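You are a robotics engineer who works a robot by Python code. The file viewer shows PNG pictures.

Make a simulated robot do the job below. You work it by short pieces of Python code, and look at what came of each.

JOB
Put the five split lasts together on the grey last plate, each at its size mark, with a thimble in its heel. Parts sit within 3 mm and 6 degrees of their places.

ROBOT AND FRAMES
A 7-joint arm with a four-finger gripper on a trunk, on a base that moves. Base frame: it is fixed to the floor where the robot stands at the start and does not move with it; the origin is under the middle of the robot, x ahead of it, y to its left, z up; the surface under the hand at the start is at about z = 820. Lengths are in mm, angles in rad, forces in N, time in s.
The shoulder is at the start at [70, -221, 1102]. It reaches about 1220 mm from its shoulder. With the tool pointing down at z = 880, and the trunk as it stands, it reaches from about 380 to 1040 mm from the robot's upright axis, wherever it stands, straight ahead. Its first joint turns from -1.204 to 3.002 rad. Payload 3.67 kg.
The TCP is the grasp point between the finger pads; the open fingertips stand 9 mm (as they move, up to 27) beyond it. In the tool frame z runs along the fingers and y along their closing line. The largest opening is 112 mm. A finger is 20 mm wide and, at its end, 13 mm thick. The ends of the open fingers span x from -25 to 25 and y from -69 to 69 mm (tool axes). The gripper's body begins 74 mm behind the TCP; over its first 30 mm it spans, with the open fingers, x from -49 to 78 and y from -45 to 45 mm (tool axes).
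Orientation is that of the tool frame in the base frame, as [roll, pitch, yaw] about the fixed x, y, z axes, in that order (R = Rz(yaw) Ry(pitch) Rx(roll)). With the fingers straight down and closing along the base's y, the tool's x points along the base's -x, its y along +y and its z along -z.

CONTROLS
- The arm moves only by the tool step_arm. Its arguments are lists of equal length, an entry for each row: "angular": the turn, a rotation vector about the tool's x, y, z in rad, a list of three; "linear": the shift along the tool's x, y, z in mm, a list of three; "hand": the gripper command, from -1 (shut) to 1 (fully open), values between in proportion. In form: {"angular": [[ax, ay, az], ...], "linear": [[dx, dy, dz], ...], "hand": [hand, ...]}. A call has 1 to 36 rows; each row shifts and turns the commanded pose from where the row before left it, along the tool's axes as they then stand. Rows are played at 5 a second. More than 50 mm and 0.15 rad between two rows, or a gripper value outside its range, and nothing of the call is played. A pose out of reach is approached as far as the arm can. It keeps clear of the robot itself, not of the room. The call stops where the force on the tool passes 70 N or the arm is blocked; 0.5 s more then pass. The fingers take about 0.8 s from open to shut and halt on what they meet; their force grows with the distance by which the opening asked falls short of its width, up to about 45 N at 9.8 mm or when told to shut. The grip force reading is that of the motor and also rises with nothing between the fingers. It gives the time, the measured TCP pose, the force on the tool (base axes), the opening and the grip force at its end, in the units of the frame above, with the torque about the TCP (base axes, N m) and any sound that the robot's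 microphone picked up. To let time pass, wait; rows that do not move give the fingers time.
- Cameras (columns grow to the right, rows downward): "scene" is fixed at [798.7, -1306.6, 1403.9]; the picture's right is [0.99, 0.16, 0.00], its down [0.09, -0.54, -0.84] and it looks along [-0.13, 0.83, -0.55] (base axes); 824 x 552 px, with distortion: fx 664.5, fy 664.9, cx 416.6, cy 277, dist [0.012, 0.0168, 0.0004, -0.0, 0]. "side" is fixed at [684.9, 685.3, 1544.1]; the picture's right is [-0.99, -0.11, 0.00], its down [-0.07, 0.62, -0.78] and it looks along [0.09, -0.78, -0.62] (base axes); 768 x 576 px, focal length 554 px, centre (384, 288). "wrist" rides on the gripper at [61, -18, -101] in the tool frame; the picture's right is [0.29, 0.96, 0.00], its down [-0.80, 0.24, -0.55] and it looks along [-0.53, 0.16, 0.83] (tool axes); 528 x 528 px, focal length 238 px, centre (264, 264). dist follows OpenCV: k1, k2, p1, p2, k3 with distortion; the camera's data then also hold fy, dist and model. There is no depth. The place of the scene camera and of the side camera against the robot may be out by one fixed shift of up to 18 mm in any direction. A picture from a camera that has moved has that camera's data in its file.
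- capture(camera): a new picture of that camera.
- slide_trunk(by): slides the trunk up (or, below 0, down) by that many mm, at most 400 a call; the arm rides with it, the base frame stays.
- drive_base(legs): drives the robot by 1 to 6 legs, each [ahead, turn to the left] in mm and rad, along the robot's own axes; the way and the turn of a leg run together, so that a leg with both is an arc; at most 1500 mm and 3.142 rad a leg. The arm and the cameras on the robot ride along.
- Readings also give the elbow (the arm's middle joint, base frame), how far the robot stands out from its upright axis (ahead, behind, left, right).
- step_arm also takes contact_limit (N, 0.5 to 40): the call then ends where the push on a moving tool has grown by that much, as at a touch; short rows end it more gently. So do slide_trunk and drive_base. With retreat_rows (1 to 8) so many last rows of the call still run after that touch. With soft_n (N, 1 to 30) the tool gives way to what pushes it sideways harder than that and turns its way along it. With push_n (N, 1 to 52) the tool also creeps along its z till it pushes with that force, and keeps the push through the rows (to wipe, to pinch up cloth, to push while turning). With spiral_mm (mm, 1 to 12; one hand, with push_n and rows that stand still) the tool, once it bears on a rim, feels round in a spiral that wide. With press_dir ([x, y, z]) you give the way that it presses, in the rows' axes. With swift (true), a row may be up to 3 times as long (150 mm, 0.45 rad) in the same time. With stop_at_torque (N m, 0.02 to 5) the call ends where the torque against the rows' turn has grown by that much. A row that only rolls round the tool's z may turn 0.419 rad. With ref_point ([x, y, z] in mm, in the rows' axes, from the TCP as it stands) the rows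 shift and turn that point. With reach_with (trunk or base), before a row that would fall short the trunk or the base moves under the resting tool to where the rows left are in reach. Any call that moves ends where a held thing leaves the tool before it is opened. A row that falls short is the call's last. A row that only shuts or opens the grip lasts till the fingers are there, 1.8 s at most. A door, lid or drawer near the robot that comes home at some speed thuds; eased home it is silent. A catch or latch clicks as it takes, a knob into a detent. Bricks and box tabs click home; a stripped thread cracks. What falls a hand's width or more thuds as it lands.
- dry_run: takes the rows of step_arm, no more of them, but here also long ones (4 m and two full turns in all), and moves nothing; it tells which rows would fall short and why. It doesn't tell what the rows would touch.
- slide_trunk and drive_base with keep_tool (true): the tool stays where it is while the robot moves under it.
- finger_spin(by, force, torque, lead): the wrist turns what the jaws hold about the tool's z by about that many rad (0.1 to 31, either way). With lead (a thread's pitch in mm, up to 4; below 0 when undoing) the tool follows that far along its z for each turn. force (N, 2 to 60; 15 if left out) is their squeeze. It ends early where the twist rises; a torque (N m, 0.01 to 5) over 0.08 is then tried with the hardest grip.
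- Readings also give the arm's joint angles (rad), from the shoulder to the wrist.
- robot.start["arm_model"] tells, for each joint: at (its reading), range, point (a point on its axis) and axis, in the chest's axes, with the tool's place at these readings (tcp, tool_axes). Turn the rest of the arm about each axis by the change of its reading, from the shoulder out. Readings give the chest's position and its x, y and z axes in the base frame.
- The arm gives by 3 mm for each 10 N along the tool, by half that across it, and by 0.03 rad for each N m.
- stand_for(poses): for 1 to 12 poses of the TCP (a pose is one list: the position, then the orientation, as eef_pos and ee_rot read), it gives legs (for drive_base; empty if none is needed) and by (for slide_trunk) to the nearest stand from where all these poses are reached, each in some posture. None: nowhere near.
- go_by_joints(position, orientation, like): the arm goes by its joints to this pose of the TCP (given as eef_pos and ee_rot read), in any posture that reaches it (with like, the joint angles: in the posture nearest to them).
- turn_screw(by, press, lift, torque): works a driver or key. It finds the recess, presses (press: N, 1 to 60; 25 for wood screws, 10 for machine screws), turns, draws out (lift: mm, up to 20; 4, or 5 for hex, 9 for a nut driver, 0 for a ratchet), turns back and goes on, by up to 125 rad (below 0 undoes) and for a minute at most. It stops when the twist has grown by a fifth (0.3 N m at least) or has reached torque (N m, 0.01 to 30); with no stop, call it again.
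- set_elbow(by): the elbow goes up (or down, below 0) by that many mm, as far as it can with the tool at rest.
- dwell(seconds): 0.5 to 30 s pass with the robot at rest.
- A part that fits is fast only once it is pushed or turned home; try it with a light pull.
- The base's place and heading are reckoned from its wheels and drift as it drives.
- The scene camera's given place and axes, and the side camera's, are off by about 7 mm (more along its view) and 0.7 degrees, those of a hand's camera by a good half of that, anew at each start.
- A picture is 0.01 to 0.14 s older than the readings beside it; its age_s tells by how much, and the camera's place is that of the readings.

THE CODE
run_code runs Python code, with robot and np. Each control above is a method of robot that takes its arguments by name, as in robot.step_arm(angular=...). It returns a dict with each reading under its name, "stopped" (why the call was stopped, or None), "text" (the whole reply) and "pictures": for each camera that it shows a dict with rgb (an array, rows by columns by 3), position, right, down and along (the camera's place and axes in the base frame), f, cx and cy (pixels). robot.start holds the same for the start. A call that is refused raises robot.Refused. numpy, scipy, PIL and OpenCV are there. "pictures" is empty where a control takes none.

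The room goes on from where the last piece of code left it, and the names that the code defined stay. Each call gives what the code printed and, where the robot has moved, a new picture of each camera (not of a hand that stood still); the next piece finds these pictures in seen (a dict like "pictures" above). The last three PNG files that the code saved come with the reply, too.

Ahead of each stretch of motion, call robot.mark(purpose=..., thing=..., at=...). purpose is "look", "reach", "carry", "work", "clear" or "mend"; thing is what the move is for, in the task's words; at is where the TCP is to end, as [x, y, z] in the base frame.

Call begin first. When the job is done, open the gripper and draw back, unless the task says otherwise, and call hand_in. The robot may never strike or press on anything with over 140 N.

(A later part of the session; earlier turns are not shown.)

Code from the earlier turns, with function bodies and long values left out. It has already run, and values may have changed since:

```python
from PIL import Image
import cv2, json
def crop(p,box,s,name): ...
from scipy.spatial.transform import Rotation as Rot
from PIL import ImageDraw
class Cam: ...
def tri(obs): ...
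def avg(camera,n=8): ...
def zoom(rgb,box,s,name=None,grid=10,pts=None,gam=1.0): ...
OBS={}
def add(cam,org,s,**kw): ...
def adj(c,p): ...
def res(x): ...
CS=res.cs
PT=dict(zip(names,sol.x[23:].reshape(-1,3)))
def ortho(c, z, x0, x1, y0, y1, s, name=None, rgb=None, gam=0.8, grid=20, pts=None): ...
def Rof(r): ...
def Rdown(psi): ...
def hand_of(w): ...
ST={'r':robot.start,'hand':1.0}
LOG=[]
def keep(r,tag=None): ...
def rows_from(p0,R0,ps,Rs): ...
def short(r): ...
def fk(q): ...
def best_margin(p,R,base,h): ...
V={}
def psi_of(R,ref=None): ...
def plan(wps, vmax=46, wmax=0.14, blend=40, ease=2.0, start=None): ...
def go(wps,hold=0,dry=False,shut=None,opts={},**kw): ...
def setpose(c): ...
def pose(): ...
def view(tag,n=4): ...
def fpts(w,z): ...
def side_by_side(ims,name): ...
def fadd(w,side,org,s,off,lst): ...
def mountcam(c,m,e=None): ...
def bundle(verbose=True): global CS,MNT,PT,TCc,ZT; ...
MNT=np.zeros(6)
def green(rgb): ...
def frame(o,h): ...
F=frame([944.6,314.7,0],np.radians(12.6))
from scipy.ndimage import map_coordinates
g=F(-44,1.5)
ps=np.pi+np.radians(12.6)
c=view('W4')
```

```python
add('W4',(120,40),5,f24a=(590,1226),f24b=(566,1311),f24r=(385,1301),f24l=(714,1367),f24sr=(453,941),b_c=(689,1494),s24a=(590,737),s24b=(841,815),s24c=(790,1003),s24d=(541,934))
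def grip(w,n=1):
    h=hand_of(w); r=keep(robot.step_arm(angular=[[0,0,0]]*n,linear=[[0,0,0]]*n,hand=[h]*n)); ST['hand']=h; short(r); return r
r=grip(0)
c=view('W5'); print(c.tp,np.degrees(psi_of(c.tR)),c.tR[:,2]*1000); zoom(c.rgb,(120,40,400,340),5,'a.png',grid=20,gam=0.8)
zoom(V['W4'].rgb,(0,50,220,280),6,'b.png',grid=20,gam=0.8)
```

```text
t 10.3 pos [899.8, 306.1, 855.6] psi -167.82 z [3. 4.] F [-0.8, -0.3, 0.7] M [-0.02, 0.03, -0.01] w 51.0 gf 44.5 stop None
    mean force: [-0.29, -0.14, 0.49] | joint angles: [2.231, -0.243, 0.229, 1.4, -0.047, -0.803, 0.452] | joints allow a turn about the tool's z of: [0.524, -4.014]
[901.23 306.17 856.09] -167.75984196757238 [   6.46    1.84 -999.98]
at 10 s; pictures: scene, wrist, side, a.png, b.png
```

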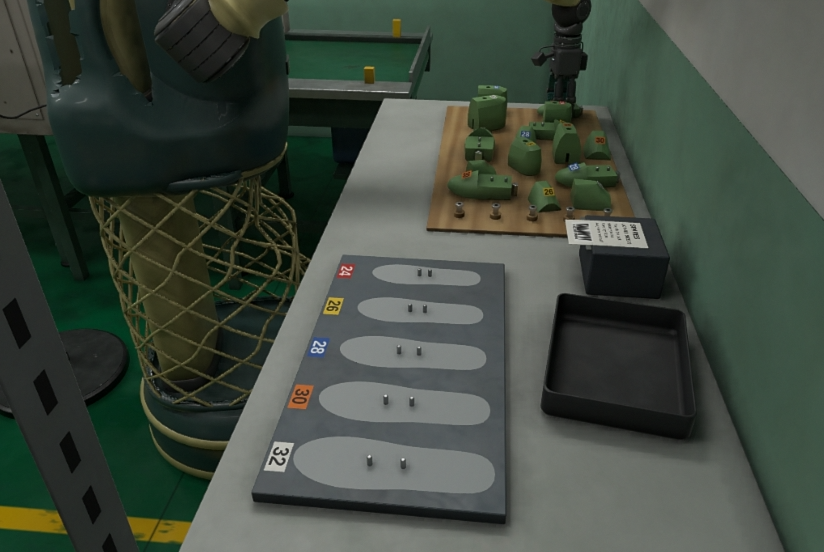

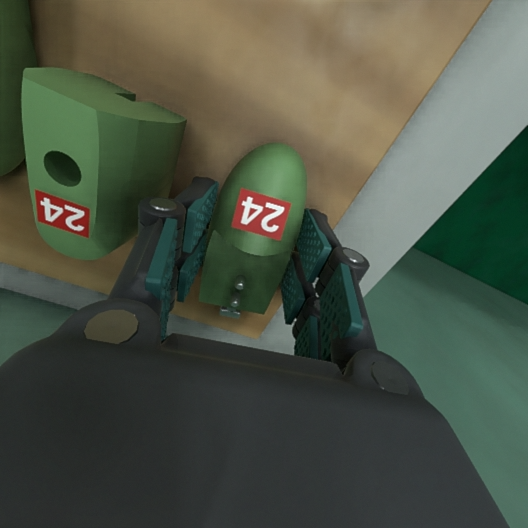

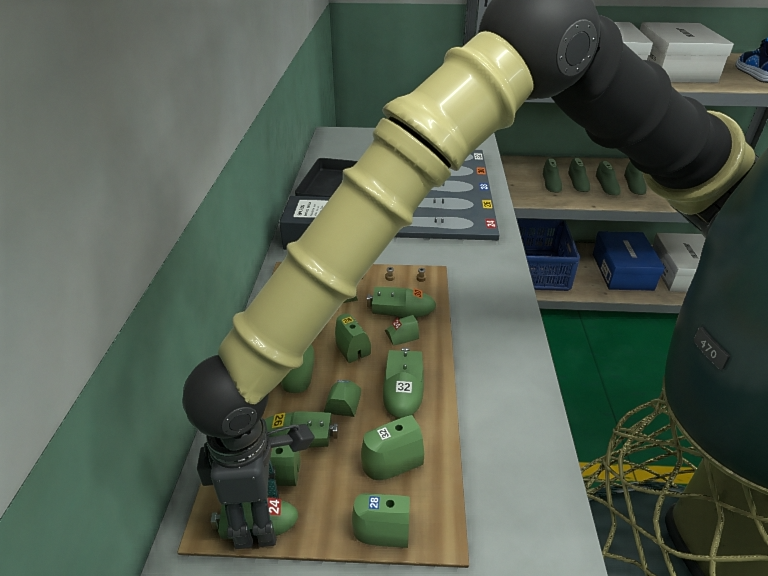

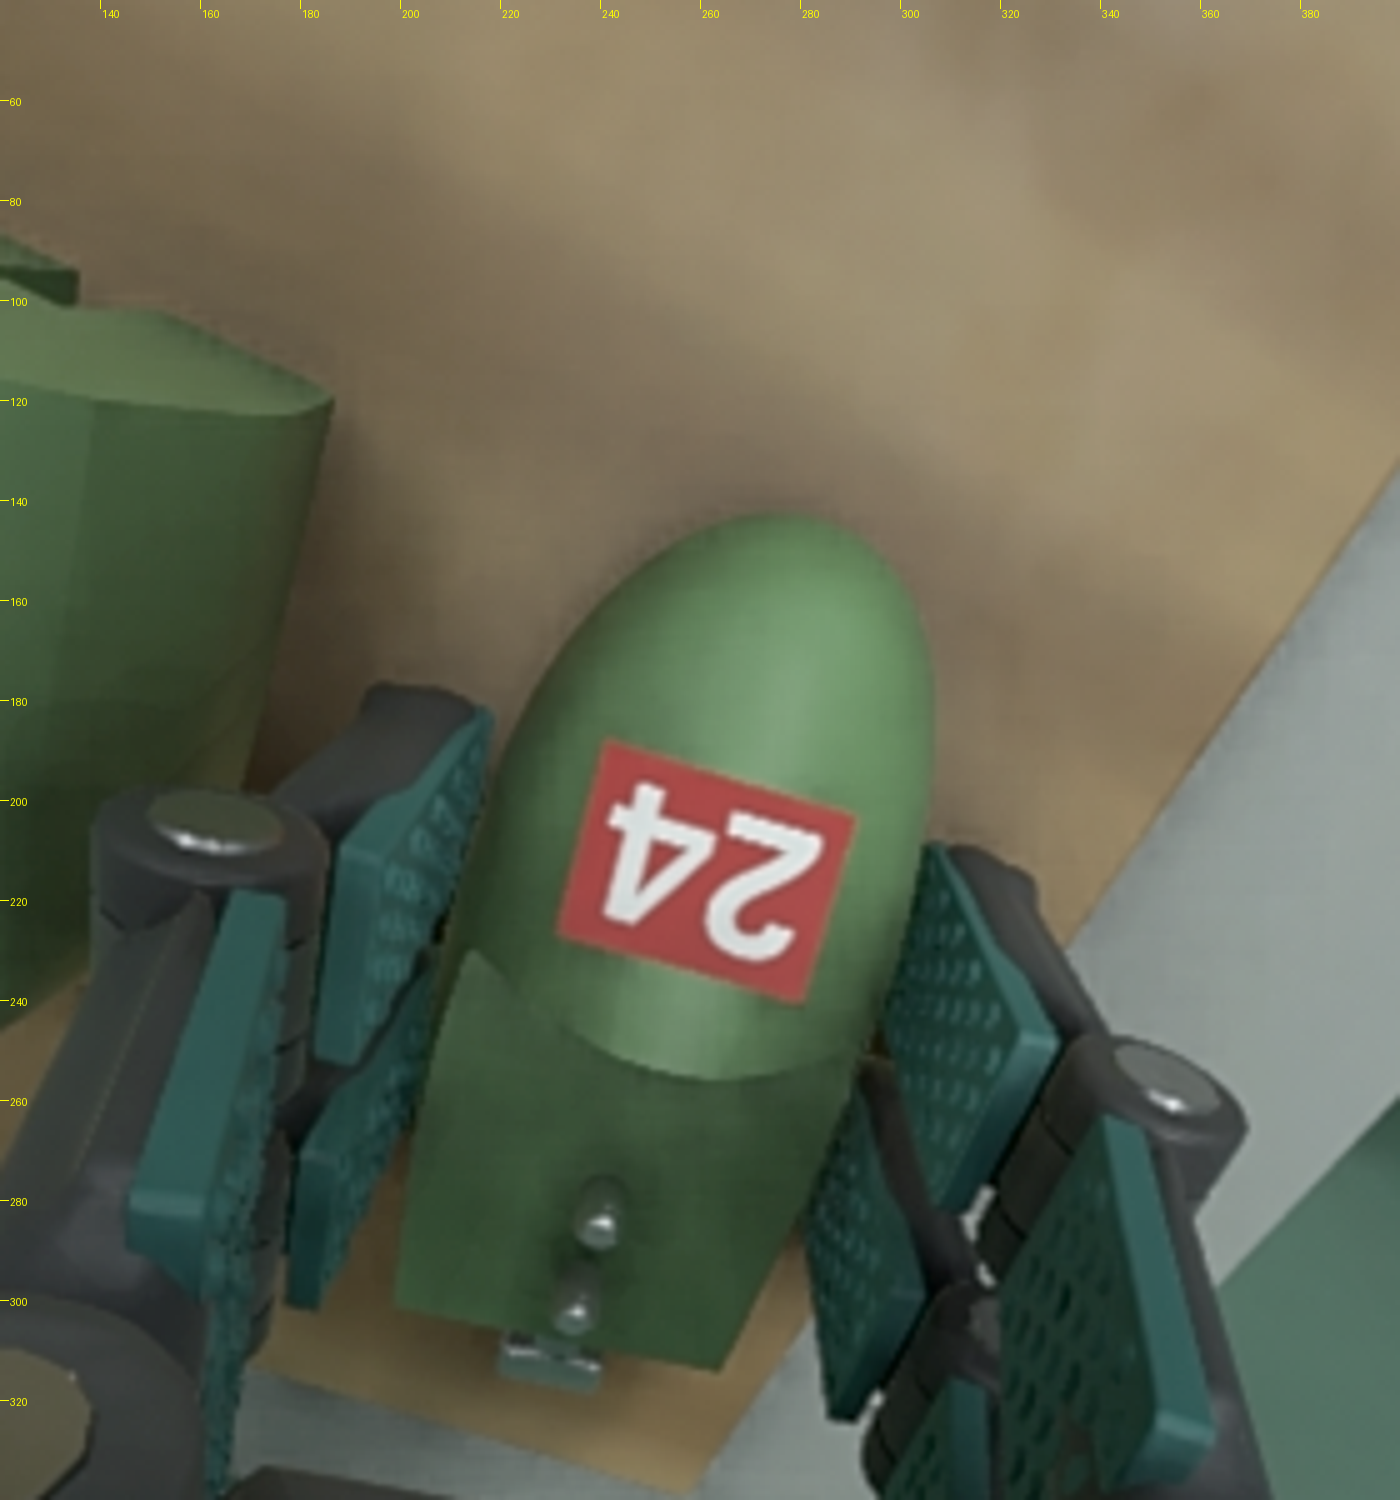

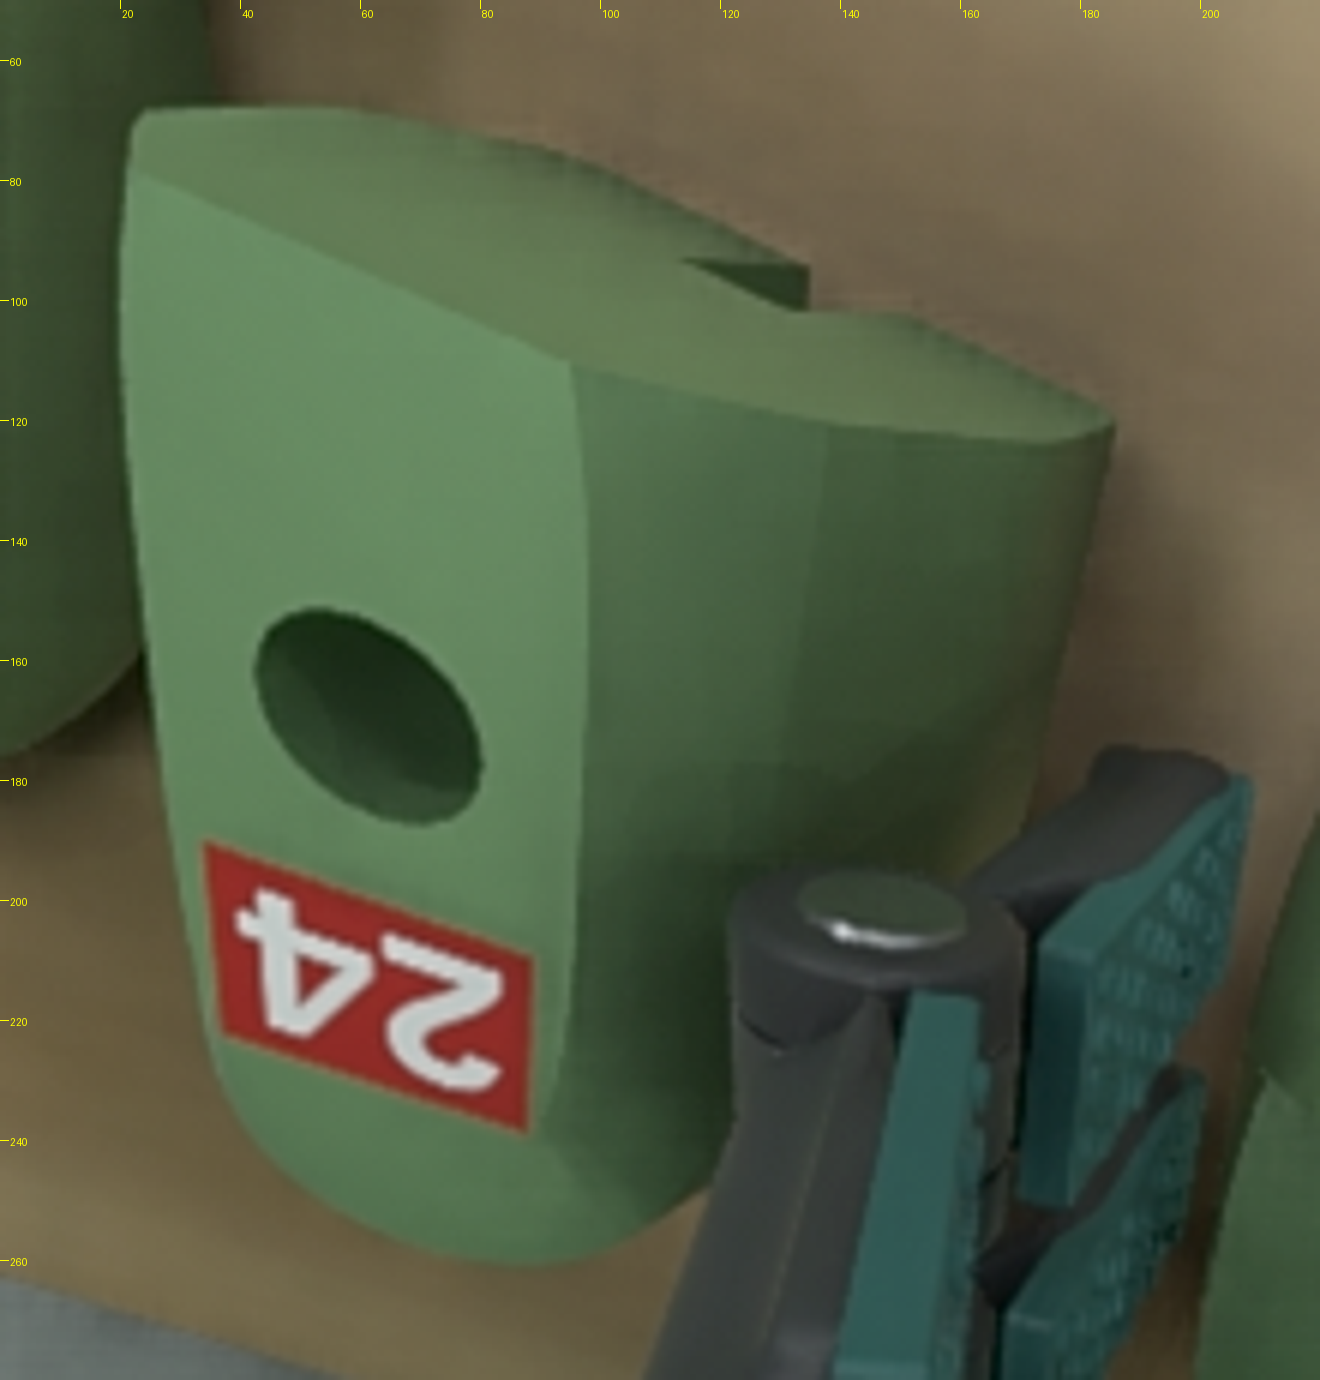

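```python
add('W3',(0,0),6,k24a=(704,951),k24b=(899,1016),k24c=(887,1145),k24d=(701,1085),k24r=(701,534),k24l=(942,626))
add('W4',(0,50),6,k24a=(202,840),k24b=(533,959),k24c=(528,1135),k24d=(222,1033),h24=(369,716),k24r=(133,175),k24l=(569,362))
add('D',(170,410),5,k24a=(511,177),k24b=(506,229),k24c=(457,228),k24d=(464,176))
fadd(60.6,-1,(120,40),5,0,[(25,0,444,699),(5,0,417,868),(-5,0,405,946),(-25,0,387,1075),(25,1,305,852),(5,1,290,1057),(-5,1,272,1160),(-25,1,258,1307)])
fadd(60.6,1,(120,40),5,0,[(25,0,971,856),(5,0,907,1000),(-5,0,876,1070),(-25,0,828,1190),(25,1,1078,1055),(-5,1,942,1318),(-25,1,875,1438)])
bundle(False)
for k in ['f24a','f24b','f24r','f24l','f24sr','h24','s24a','s24b','s24c','s24d','k24a','k24b','k24c','k24d','k24r','k24l','p24a','p24b','p32a','p32b','t1','t5']: print(k,PT[k])
```

```text
mount [ 3.05  6.45 -7.08] [3.93 6.07 3.6 ] sd [0.7  0.35 1.34] [2.31 2.9  1.68] zplate,zboard [836.54 826.71] 1.63456474773402 tips {60.6: np.float64(25.2), 68.6: np.float64(23.9), 89.8: np.float64(18.3), 111.8: np.float64(9.1)} [46.19  2.68 -0.17  0.4 ] finger rms 1.11
W0 [2.66 2.42 0.05] [ 0.34 -0.44  2.1 ]
W1 [0.26 0.11 0.68] [ 3.17 -2.27 -0.27]
W2 [-0.78 -0.02 -0.17] [ 0.44  0.72 -0.03]
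W3 [ 0.23 -0.65  0.13] [-0.6  -0.52  0.04]
W4 [-0.04  0.38 -0.66] [ 0.45 -0.42 -0.3 ]
f24a [919.95 308.26 857.98]
f24b [933.7  311.45 857.07]
f24r [950.07 292.88 849.71]
f24l [939.53 335.1  850.36]
f24sr [900.34 281.96 846.9 ]
h24 [884.63 232.48 883.64]
s24a [871.53 285.05 855.07]
s24b [866.37 308.28 856.23]
s24c [882.48 311.94 862.97]
s24d [888.22 288.52 861.02]
k24a [896.21 224.87 883.66]
k24b [894.   242.19 884.71]
k24c [906.52 243.17 884.44]
k24d [908.82 225.86 883.42]
k24r [865.23 220.46 881.75]
k24l [863.09 239.11 882.71]
p24a [ 678.13 -466.81  836.58]
p24b [ 693.99 -466.28  836.58]
p32a [ 682.93 -839.17  836.55]
p32b [ 718.93 -837.11  836.53]
t1 [ 715.63 -250.08  852.3 ]
t5 [ 974.35 -233.98  852.38]
at 10 s; pictures: none, as the robot has not moved
```

```python
from scipy.ndimage import gaussian_filter1d
ZP=PT['p24a'][2]; ZB=PT['b_a'][2]
SZ=[24,26,28,30,32]
pa=np.array([PT[f'p{s}a'] for s in SZ]); pb=np.array([PT[f'p{s}b'] for s in SZ])
e1=PT['c24h']-PT['c24t']; e2=PT['c32h']-PT['c32t']; e3=PT['c24t']-PT['c32t']; e4=PT['c24h']-PT['c32h']
print(np.degrees([np.arctan2(e1[1],e1[0]),np.arctan2(e2[1],e2[0]),np.arctan2(-e3[0],e3[1]),np.arctan2(-e4[0],e4[1])]),[np.linalg.norm(e).round(1) for e in(e1,e2,e3,e4)])
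HP=np.radians(3.1); OP=np.mean([PT[k] for k in('c24h','c24t','c32h','c32t')],0); OP[2]=ZP; FP=frame(OP,HP)
def toP(X): d=np.asarray(X)-OP; return np.stack([d[...,0]*np.cos(HP)+d[...,1]*np.sin(HP),-d[...,0]*np.sin(HP)+d[...,1]*np.cos(HP)],-1)
print(toP(pa).T,toP(pb).T)
def samp(img,uv): return map_coordinates(img,[uv[...,1]-.5,uv[...,0]-.5],order=1,mode='nearest')
def edge1(prof,t,sign):
    d=gaussian_filter1d(prof,len(t)/40,order=1)*sign; i=np.argmax(d); w=np.clip(d-0.4*d[i],0,None); j0=i; j1=i
    while j0>0 and w[j0]>0: j0-=1
    while j1<len(t)-1 and w[j1]>0: j1+=1
    return (w[j0:j1+1]*t[j0:j1+1]).sum()/max(w[j0:j1+1].sum(),1e-9)
OUT={}
for camk,sizes in (('S',SZ),('W0',[24,26]),('D',SZ)):
  c=CS[camk]; G=c.rgb.astype(float).mean(-1)
  for s in sizes:
    i=SZ.index(s); v0=(toP(pa)[i,1]+toP(pb)[i,1])/2; L=167+12.6*i; u0=toP(pb)[i,0]-89.7-7.55*i
    t=np.linspace(-7,7,141); f=lambda u,v: samp(G,c.proj(FP(u,v,0*u)))
    ut=u0+edge1(f(u0+t,v0+0*t),t,1); uh=u0+L+edge1(f(u0+L+t,v0+0*t),t,-1)
    ws=[];cs=[]
    for q in (.1,.2,.3,.35,.4,.5,.6,.7,.8,.9):
        u=ut+q*(uh-ut); tt=np.linspace(12,42,301); a=edge1(f(u+0*tt,v0+tt),tt,-1); b=edge1(f(u+0*tt,v0-tt),tt,-1); ws.append(a+b); cs.append((a-b)/2)
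    print(camk,s,'toe %.1f heel %.1f L %.1f pin-from-toe %.1f %.1f'%(ut,uh,uh-ut,toP(pa)[i,0]-ut,toP(pb)[i,0]-ut),np.round(ws,1),'c %.2f'%np.median(cs))
```

```text
[3.16 3.18 3.08 3.09] [np.float64(257.3), np.float64(257.3), np.float64(467.9), np.float64(467.8)]
[[   0.41   -3.46   -7.28  -11.08  -14.93]
 [ 186.11   92.71   -0.25  -93.33 -185.97]] [[  16.28   17.62   18.97   19.9    21.13]
 [ 185.77   92.82   -0.03  -93.05 -185.87]]
S 24 toe -72.8 heel 93.6 L 166.4 pin-from-toe 73.2 89.1 [40.9 51.8 52.9 52.6 51.2 47.5 44.4 44.5 43.2 40.7] c -0.23
S 26 toe -78.7 heel 99.5 L 178.2 pin-from-toe 75.2 96.3 [45.3 55.3 57.3 56.  54.8 50.6 47.5 46.3 46.4 43.4] c 0.07
S 28 toe -85.2 heel 105.7 L 190.9 pin-from-toe 78.0 104.2 [47.6 58.4 61.1 60.6 45.1 54.7 51.  50.5 49.7 46.5] c -0.00
S 30 toe -91.6 heel 111.9 L 203.5 pin-from-toe 80.5 111.5 [50.8 63.  65.6 64.8 62.7 58.3 54.7 54.  53.1 49.3] c 0.56
S 32 toe -98.2 heel 118.2 L 216.4 pin-from-toe 83.3 119.3 [53.8 66.2 69.6 68.4 66.6 61.4 57.9 57.3 56.3 52.3] c 0.53
W0 24 toe -72.5 heel 91.9 L 164.4 pin-from-toe 72.9 88.8 [41.4 50.8 53.4 52.8 51.  47.4 44.3 43.9 43.7 40.7] c -0.02
W0 26 toe -79.1 heel 98.7 L 177.8 pin-from-toe 75.6 96.7 [44.3 54.8 57.5 56.8 55.1 51.3 47.9 47.  46.5 43.2] c 0.83
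D 24 toe -72.1 heel 93.7 L 165.9 pin-from-toe 72.6 88.4 [40.8 51.2 54.3 52.5 50.2 47.3 45.5 45.5 42.1 41.1] c 0.69
D 26 toe -78.5 heel 99.0 L 177.5 pin-from-toe 75.0 96.1 [44.9 55.3 55.8 55.7 55.7 50.7 48.  46.  45.9 42.6] c 1.20
D 28 toe -85.0 heel 104.8 L 189.8 pin-from-toe 77.7 103.9 [46.1 61.2 61.5 59.7 61.8 51.9 50.6 50.7 49.8 45.2] c 1.86
D 30 toe -91.6 heel 111.3 L 202.9 pin-from-toe 80.5 111.5 [49.2 63.  67.6 63.9 62.1 61.4 55.6 55.6 54.8 49.8] c 2.12
D 32 toe -97.6 heel 117.8 L 215.4 pin-from-toe 82.6 118.7 [53.8 67.  67.8 67.6 67.6 61.1 60.9 57.6 54.6 54.4] c 2.69
at 10 s; pictures: none, as the robot has not moved
```

```python
prs=list(zip([robot.start]+LOG,[V[k] for k in('W0','W1','W2','W3','W4','W5')]))
MT=np.mean([Rof(r).T@(c.pos-r['eef_pos']) for r,c in prs]+[[61,-18,-101]]*3,0); MR=Rot.from_matrix([Rof(r).T@c.R for r,c in prs]).mean().as_matrix(); print(MT)
for c in V.values(): setpose(c)
bundle(False)
ZP=PT['p24a'][2]; ZB=PT['b_a'][2]
# commanded-pose filter
CMD={'p':np.mean([V['W4'].tp,V['W5'].tp,LOG[-1]['eef_pos'],LOG[-2]['eef_pos']],0),'R':Rot.from_matrix([V['W4'].tR,V['W5'].tR,Rof(LOG[-1]),Rof(LOG[-2])]).mean().as_matrix()}
def rawpose():
    c=setpose(Cam(robot.capture(camera='wrist')['pictures']['wrist'])); return c.tp,c.tR
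def pose(): return CMD['p'].copy(),CMD['R'].copy()
def step(a,l,h,reset=False,**opts):
    r=keep(robot.step_arm(angular=a,linear=l,hand=h,**opts)); ST['hand']=h[-1]
    p,R=pose()
    for ai,li in zip(a,l): p=p+R@np.array(li); R=R@Rot.from_rotvec(ai).as_matrix()
    p2,R2=rawpose(); pm=(p2+np.array(r['eef_pos']))/2; Rm=Rot.from_matrix([R2,Rof(r)]).mean().as_matrix()
    dp=pm-p; dr=Rot.from_matrix(Rm@R.T).as_rotvec(); al=0.4
    if r['stopped'] or reset or np.linalg.norm(dp)>3: al=1.0
    CMD['p']=p+al*dp; CMD['R']=Rot.from_rotvec(dr*(al if al<1 else 0.7)).as_matrix()@R if not r['stopped'] or np.linalg.norm(dr)<.03 else Rm
    ST['psi']=psi_of(CMD['R'],ST['psi']-sum(x[2] for x in a)); r['pm']=pm; r['Rm']=Rm
    print(len(a),'rows; meas-cmd',dp,dr*1000,'now',CMD['p'],'psi %.2f'%np.degrees(ST['psi'])); short(r); return r
def go(wps,hold=0,dry=False,shut=None,opts={},**kw):
    a,l,h,Q=plan(wps,**kw)
    for _ in range(hold): a.append([0,0,0]); l.append([0,0,0]); h.append(h[-1])
    if shut is not None: a.append([0,0,0]); l.append([0,0,0]); h.append(hand_of(shut))
    if len(a)>36: raise Exception('too many rows %d'%len(a))
    t=robot.dry_run(angular=a,linear=l,hand=h)['text']
    if dry or 'every row is in reach' not in t:
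        print(len(a),'rows',t)
        if dry: return Q
        raise Exception('reach')
    return step(a,l,h,**opts)
def grip(w,n=1): return step([[0,0,0]]*n,[[0,0,0]]*n,[hand_of(w)]*n)
def view(tag,n=4):
    c=setpose(Cam(avg('wrist',n))); c.tag=tag; c.w=ST['r']['grip_width']; c.fp,c.fR=pose(); V[tag]=c; return c
def wcam(tag):
    c=V[tag].copy()
    if hasattr(c,'fp'): c.tp,c.tR=(c.fp+ST.get('dummy',0)),c.fR
    return mountcam(c,MNT)
# plate model
OP=np.mean([PT[k] for k in('c24h','c24t','c32h','c32t')],0); OP[2]=ZP; HP=np.radians(3.1); FP=frame(OP,HP)
pa=np.array([PT[f'p{s}a'] for s in SZ]); pb=np.array([PT[f'p{s}b'] for s in SZ]); print(toP(pa).T,toP(pb).T)
for k in OBS:
    if k[0]=='l': print(k,toP(PT[k]),end='; ')
print([toP(PT[k]) for k in('c24h','c24t','c32h','c32t')])
c=CS['S']; G=c.rgb.astype(float).mean(-1); f=lambda u,v: samp(G,c.proj(FP(u,v,0*u)))
Ls=dict(zip(SZ,165.5+12.62*np.arange(5))); Ws=dict(zip(SZ,53.2+4.07*np.arange(5)))
TH=np.linspace(0,2*np.pi,120,endpoint=False); prof=[]
for s in (28,30,32):
    i=SZ.index(s); v0=(2-i)*93.0; uc=10.2; row=[]
    for th in TH:
        d=np.array([np.cos(th)*Ls[s]/2,np.sin(th)*Ws[s]/2]); t=np.linspace(.75,1.25,201); row.append(edge1(f(uc+d[0]*t,v0+d[1]*t),t,-1))
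    prof.append(row)
prof=np.array(prof); print(np.abs(prof-np.median(prof,0)).max(1)); pr=np.median(prof,0); print(((pr-np.roll(pr[::-1],1))*30)[:60:4]); pr=(pr+np.roll(pr[::-1],1))/2
NS=np.stack([np.cos(TH)*pr/2,np.sin(TH)*pr/2],1); print(NS[0],NS[60],NS[:,1].max())
```

```text
[  60.66  -18.   -100.88]
mount [ 3.69  6.64 -6.69] [2.88 6.83 4.17] sd [0.7  0.35 1.33] [2.27 2.94 1.69] zplate,zboard [836.09 826.3 ] 1.632398790900624 tips {60.6: np.float64(25.1), 68.6: np.float64(23.9), 89.8: np.float64(18.3), 111.8: np.float64(9.1)} [46.16  2.64 -0.18  0.4 ] finger rms 1.1
W0 [2.48 2.1  0.06] [ 0.32 -0.48  2.34]
W1 [0.24 0.13 0.66] [ 2.75 -2.44 -0.11]
W2 [-0.78 -0.05 -0.21] [0.24 0.72 0.02]
W3 [ 0.26 -0.7   0.15] [-0.63 -0.54  0.03]
W4 [-0.05  0.44 -0.62] [ 0.44 -0.44 -0.34]
[[   0.49   -3.43   -7.28  -11.12  -15.01]
 [ 186.12   92.73   -0.26  -93.35 -185.99]] [[  16.36   17.65   18.97   19.86   21.05]
 [ 185.77   92.83   -0.05  -93.08 -185.9 ]]
l26a [-124.99  113.5 ]; l26b [-102.43  113.61]; l26c [-102.38   72.61]; l26d [-124.5    72.52]; l24a [-124.8  205.9]; l24b [-102.59  206.41]; l24c [-102.61  165.41]; l24d [-124.41  165.22]; l30a [-125.64  -72.28]; l30b [-102.68  -71.82]; l30c [-102.58 -112.95]; l30d [-124.9  -113.16]; l32a [-125.28 -165.08]; l32b [-102.67 -165.2 ]; l32c [-102.52 -205.9 ]; l32d [-124.99 -205.69]; [array([128.82, 234.05]), array([-128.48,  233.89]), array([ 128.48, -233.85]), array([-128.82, -234.08])]
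[0.15 0.07 0.23]
[ 0.   -0.03  0.07 -0.01  0.41 -0.36 -0.37 -0.17  0.96  1.77  3.01  3.1   2.55  1.68  4.88]
[0.5 0. ] [-0.5  0. ] 0.5012259641331859
at 10 s; pictures: none, as the robot has not moved
```

```python
from scipy.ndimage import median_filter
prof=[]
for s in SZ:
    i=SZ.index(s); v0=(2-i)*93.0; uc=10.2; row=[]
    for th in TH:
        d=np.array([np.cos(th)*Ls[s]/2,np.sin(th)*Ws[s]/2]); t=np.linspace(.7,1.35,261); p=f(uc+d[0]*t,v0+d[1]*t); p=np.maximum.accumulate(p[::-1])[::-1]; row.append(edge1(p,t,-1))
    prof.append(row)
prof=np.array(prof); pr=np.median(prof[2:],0); pr=gaussian_filter1d(pr,0.7,mode='wrap')
print(np.round(np.abs(prof-pr).mean(1)*30,2))
NS=np.stack([np.cos(TH)*pr/2,np.sin(TH)*pr/2],1)
def outline(s): i=SZ.index(s); return NS*[Ls[s],Ws[s]]+[10.2,(2-i)*93.0]
def orthoP(c,z,u0,u1,v0,v1,s,pts=None,gam=.8,Fr=None,name=None,grid=10):
    Fr=Fr or FP
    vs=v1-(np.arange(int((v1-v0)*s))+.5)/s; us=u1-(np.arange(int((u1-u0)*s))+.5)/s
    Vv,U=np.meshgrid(vs,us); uv=c.proj(Fr(U,Vv,z+0*U))-0.5
    im=cv2.remap(c.rgb,uv[...,0].astype(np.float32),uv[...,1].astype(np.float32),cv2.INTER_CUBIC)
    im=Image.fromarray((255*(im/255.)**gam).astype(np.uint8)); d=ImageDraw.Draw(im)
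    if grid:
        for x in range(int(u0//grid+1)*grid,int(u1),grid): d.line([0,(u1-x)*s,8,(u1-x)*s],fill='yellow'); d.text((10,(u1-x)*s-5),str(x),fill='yellow')
        for y in range(int(v0//grid+1)*grid,int(v1),grid): d.line([(v1-y)*s,0,(v1-y)*s,8],fill='yellow'); d.text(((v1-y)*s-8,10),str(y),fill='yellow')
    if pts is not None:
        for p in pts:
            a,b=(v1-p[1])*s,(u1-p[0])*s; d.ellipse([a-1.2,b-1.2,a+1.2,b+1.2],fill=(255,0,255))
    if name: im.save(name)
    return im
orthoP(CS['S'],0,-135,135,-240,240,3.3,np.vstack([outline(s) for s in SZ]),name='a.png',grid=20)
orthoP(CS['W0'],0,-135,135,30,240,5,np.vstack([outline(s) for s in SZ]),name='b.png',grid=20)
o=(PT['f24r']+PT['f24l'])/2; F24=frame([o[0],o[1],ZB],np.radians(12.95)); ol=outline(24)-[27.0,186]
side_by_side([orthoP(CS[k],12,-110,15,-40,40,9,ol,Fr=F24) for k in('W3','W4')],'c.png')
```

```text
[1.48 1.08 0.67 0.74 0.57]
at 10 s; pictures: a.png, b.png, c.png
```

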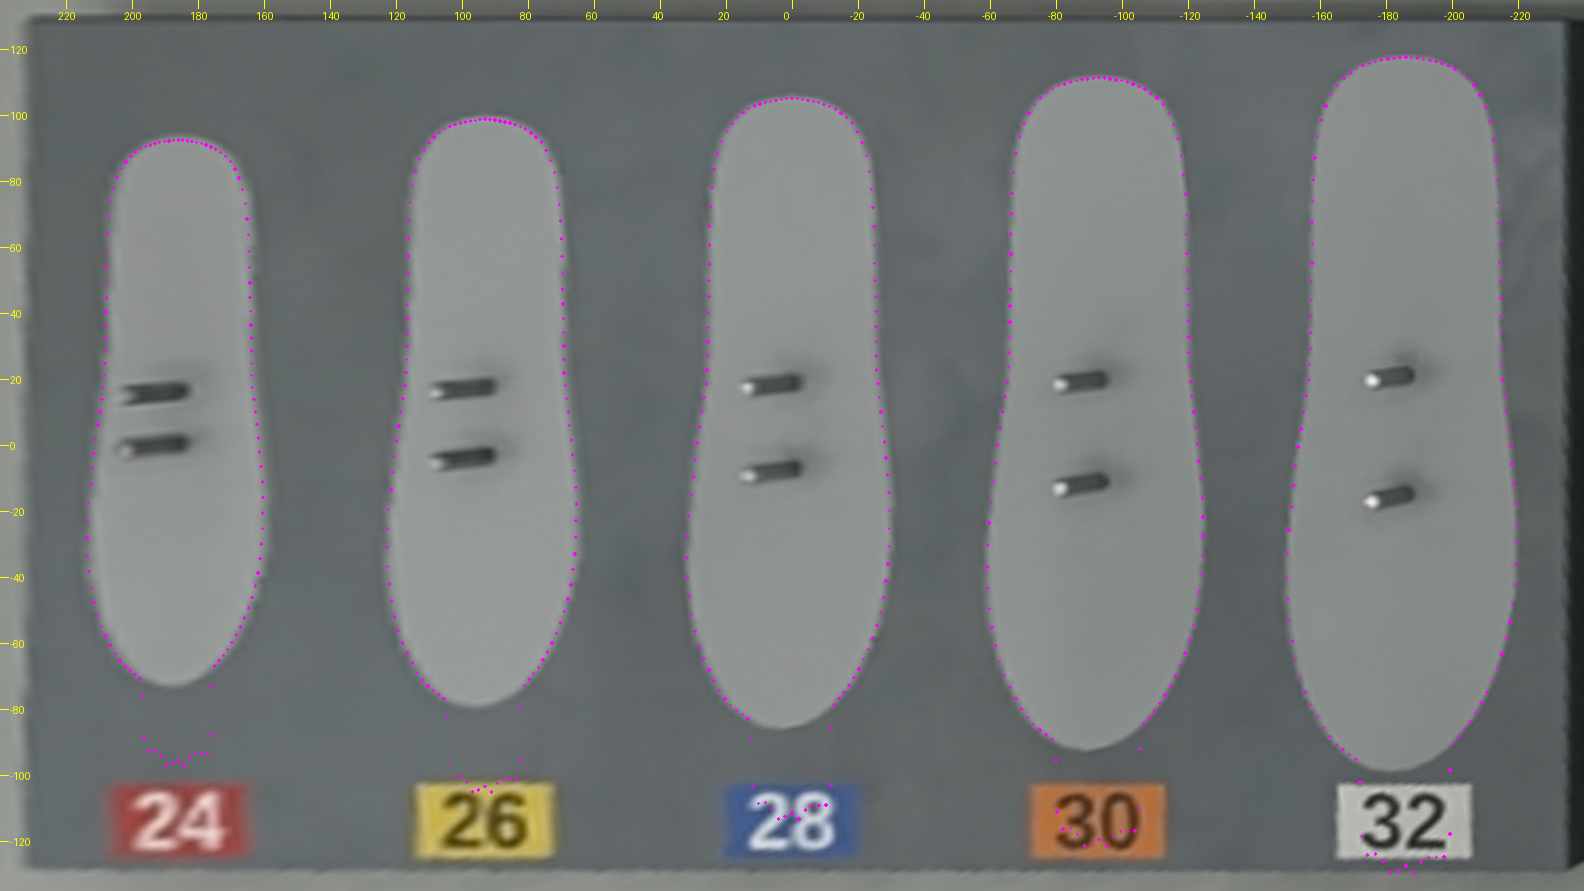

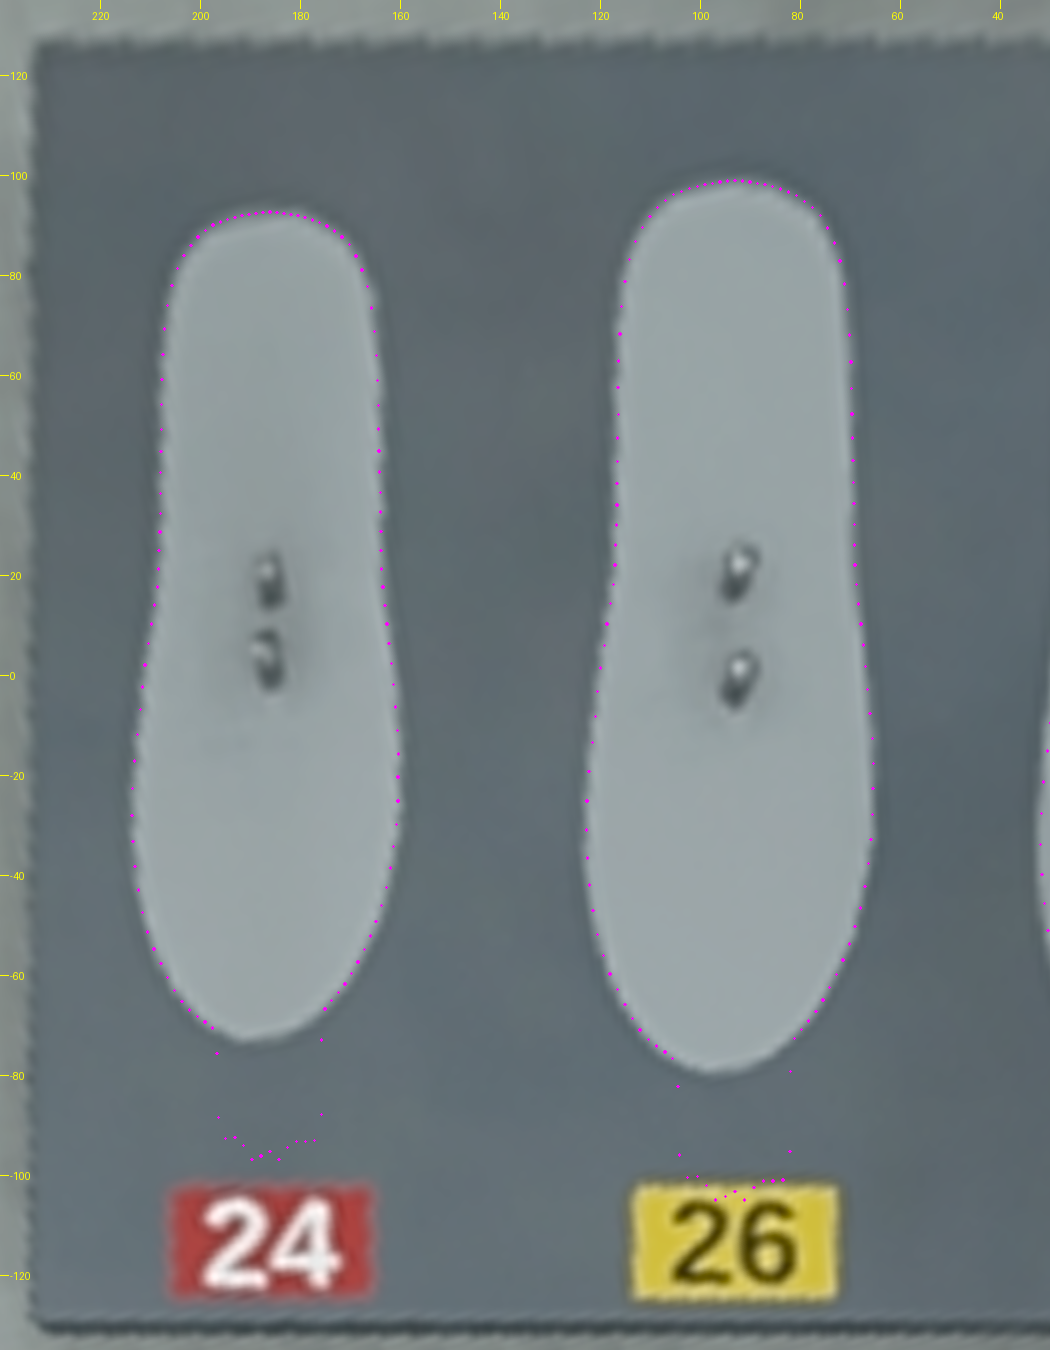

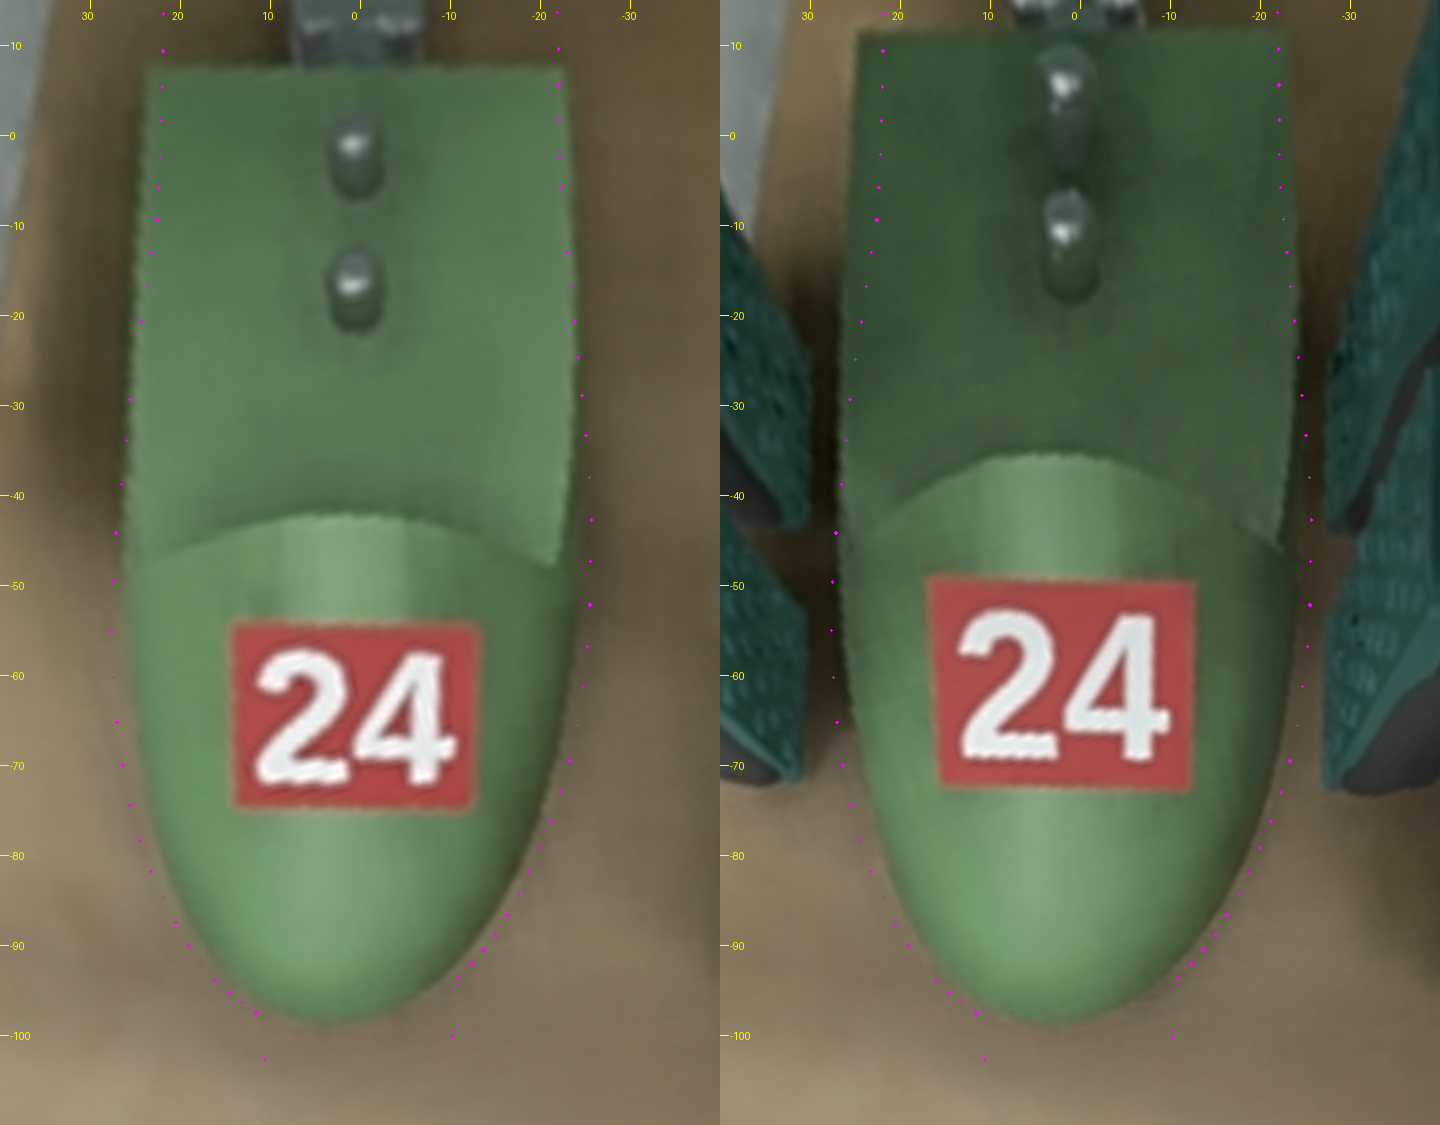

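```python
prof=[]
for s in SZ:
    i=SZ.index(s); v0=(2-i)*93.0; uc=10.2; row=[]
    for th in TH:
        d=np.array([np.cos(th)*Ls[s]/2,np.sin(th)*Ws[s]/2]); t=np.linspace(.7,1.35,261); p=f(uc+d[0]*t,v0+d[1]*t); U=uc+d[0]*t; ok=U>-101
        p[~ok]=p[ok][-1]; p=np.maximum.accumulate(p[::-1])[::-1]; row.append(edge1(p,t,-1))
    prof.append(row)
prof=np.array(prof); pr=np.median(prof[2:],0); pr[55:66]=np.median(prof[1:4],0)[55:66]; pr=gaussian_filter1d(pr,0.7,mode='wrap'); NS=np.stack([np.cos(TH)*pr/2,np.sin(TH)*pr/2],1)
o=(PT['k24r']+PT['k24l'])/2; lc=np.mean([PT['k24'+x] for x in 'abcd'],0); print(o,PT['h24'],lc,np.degrees(np.arctan2(*(lc-o)[[1,0]])),np.degrees(np.arctan2(*(PT['h24']-o)[[1,0]])))
H24=frame([o[0],o[1],ZB],np.radians(6.5)); ol=outline(24)-[27.0,186]
side_by_side([orthoP(CS[k],z,-10,80,-32,32,6.5,ol,Fr=H24) for k,z in(('W4',57),('W4',50),('D',15),('D',45))],'a.png')
zoom(CS['D'].rgb,(340,405,440,555),9,'b.png',gam=.7)
# h26 seen from above
c=CS['W2']; a=c.onz([[204.4,45],[212.4,82.8],[175.4,70.6]],PT['h26'][2]); print(a,c.pos)
o=(a[0]+a[1])/2; h=np.arctan2(*(a[2]-o)[[1,0]]); H26=frame([o[0],o[1],ZB],h); ol=outline(26)-[28.3,93]
side_by_side([orthoP(c,z,-10,85,-35,35,7,ol,Fr=H26) for z in(61,50,15)],'c.png')
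```

```text
[863.37 229.96 881.85] [883.85 232.63 883.23] [900.6  234.17 883.64] 6.4530470180389 7.439675327325166
[[801.01 -11.59 886.97]
 [816.87   0.04 886.97]
 [822.37 -24.43 886.97]] [ 814.3    39.44 1092.41]
at 10 s; pictures: a.png, b.png, c.png
```

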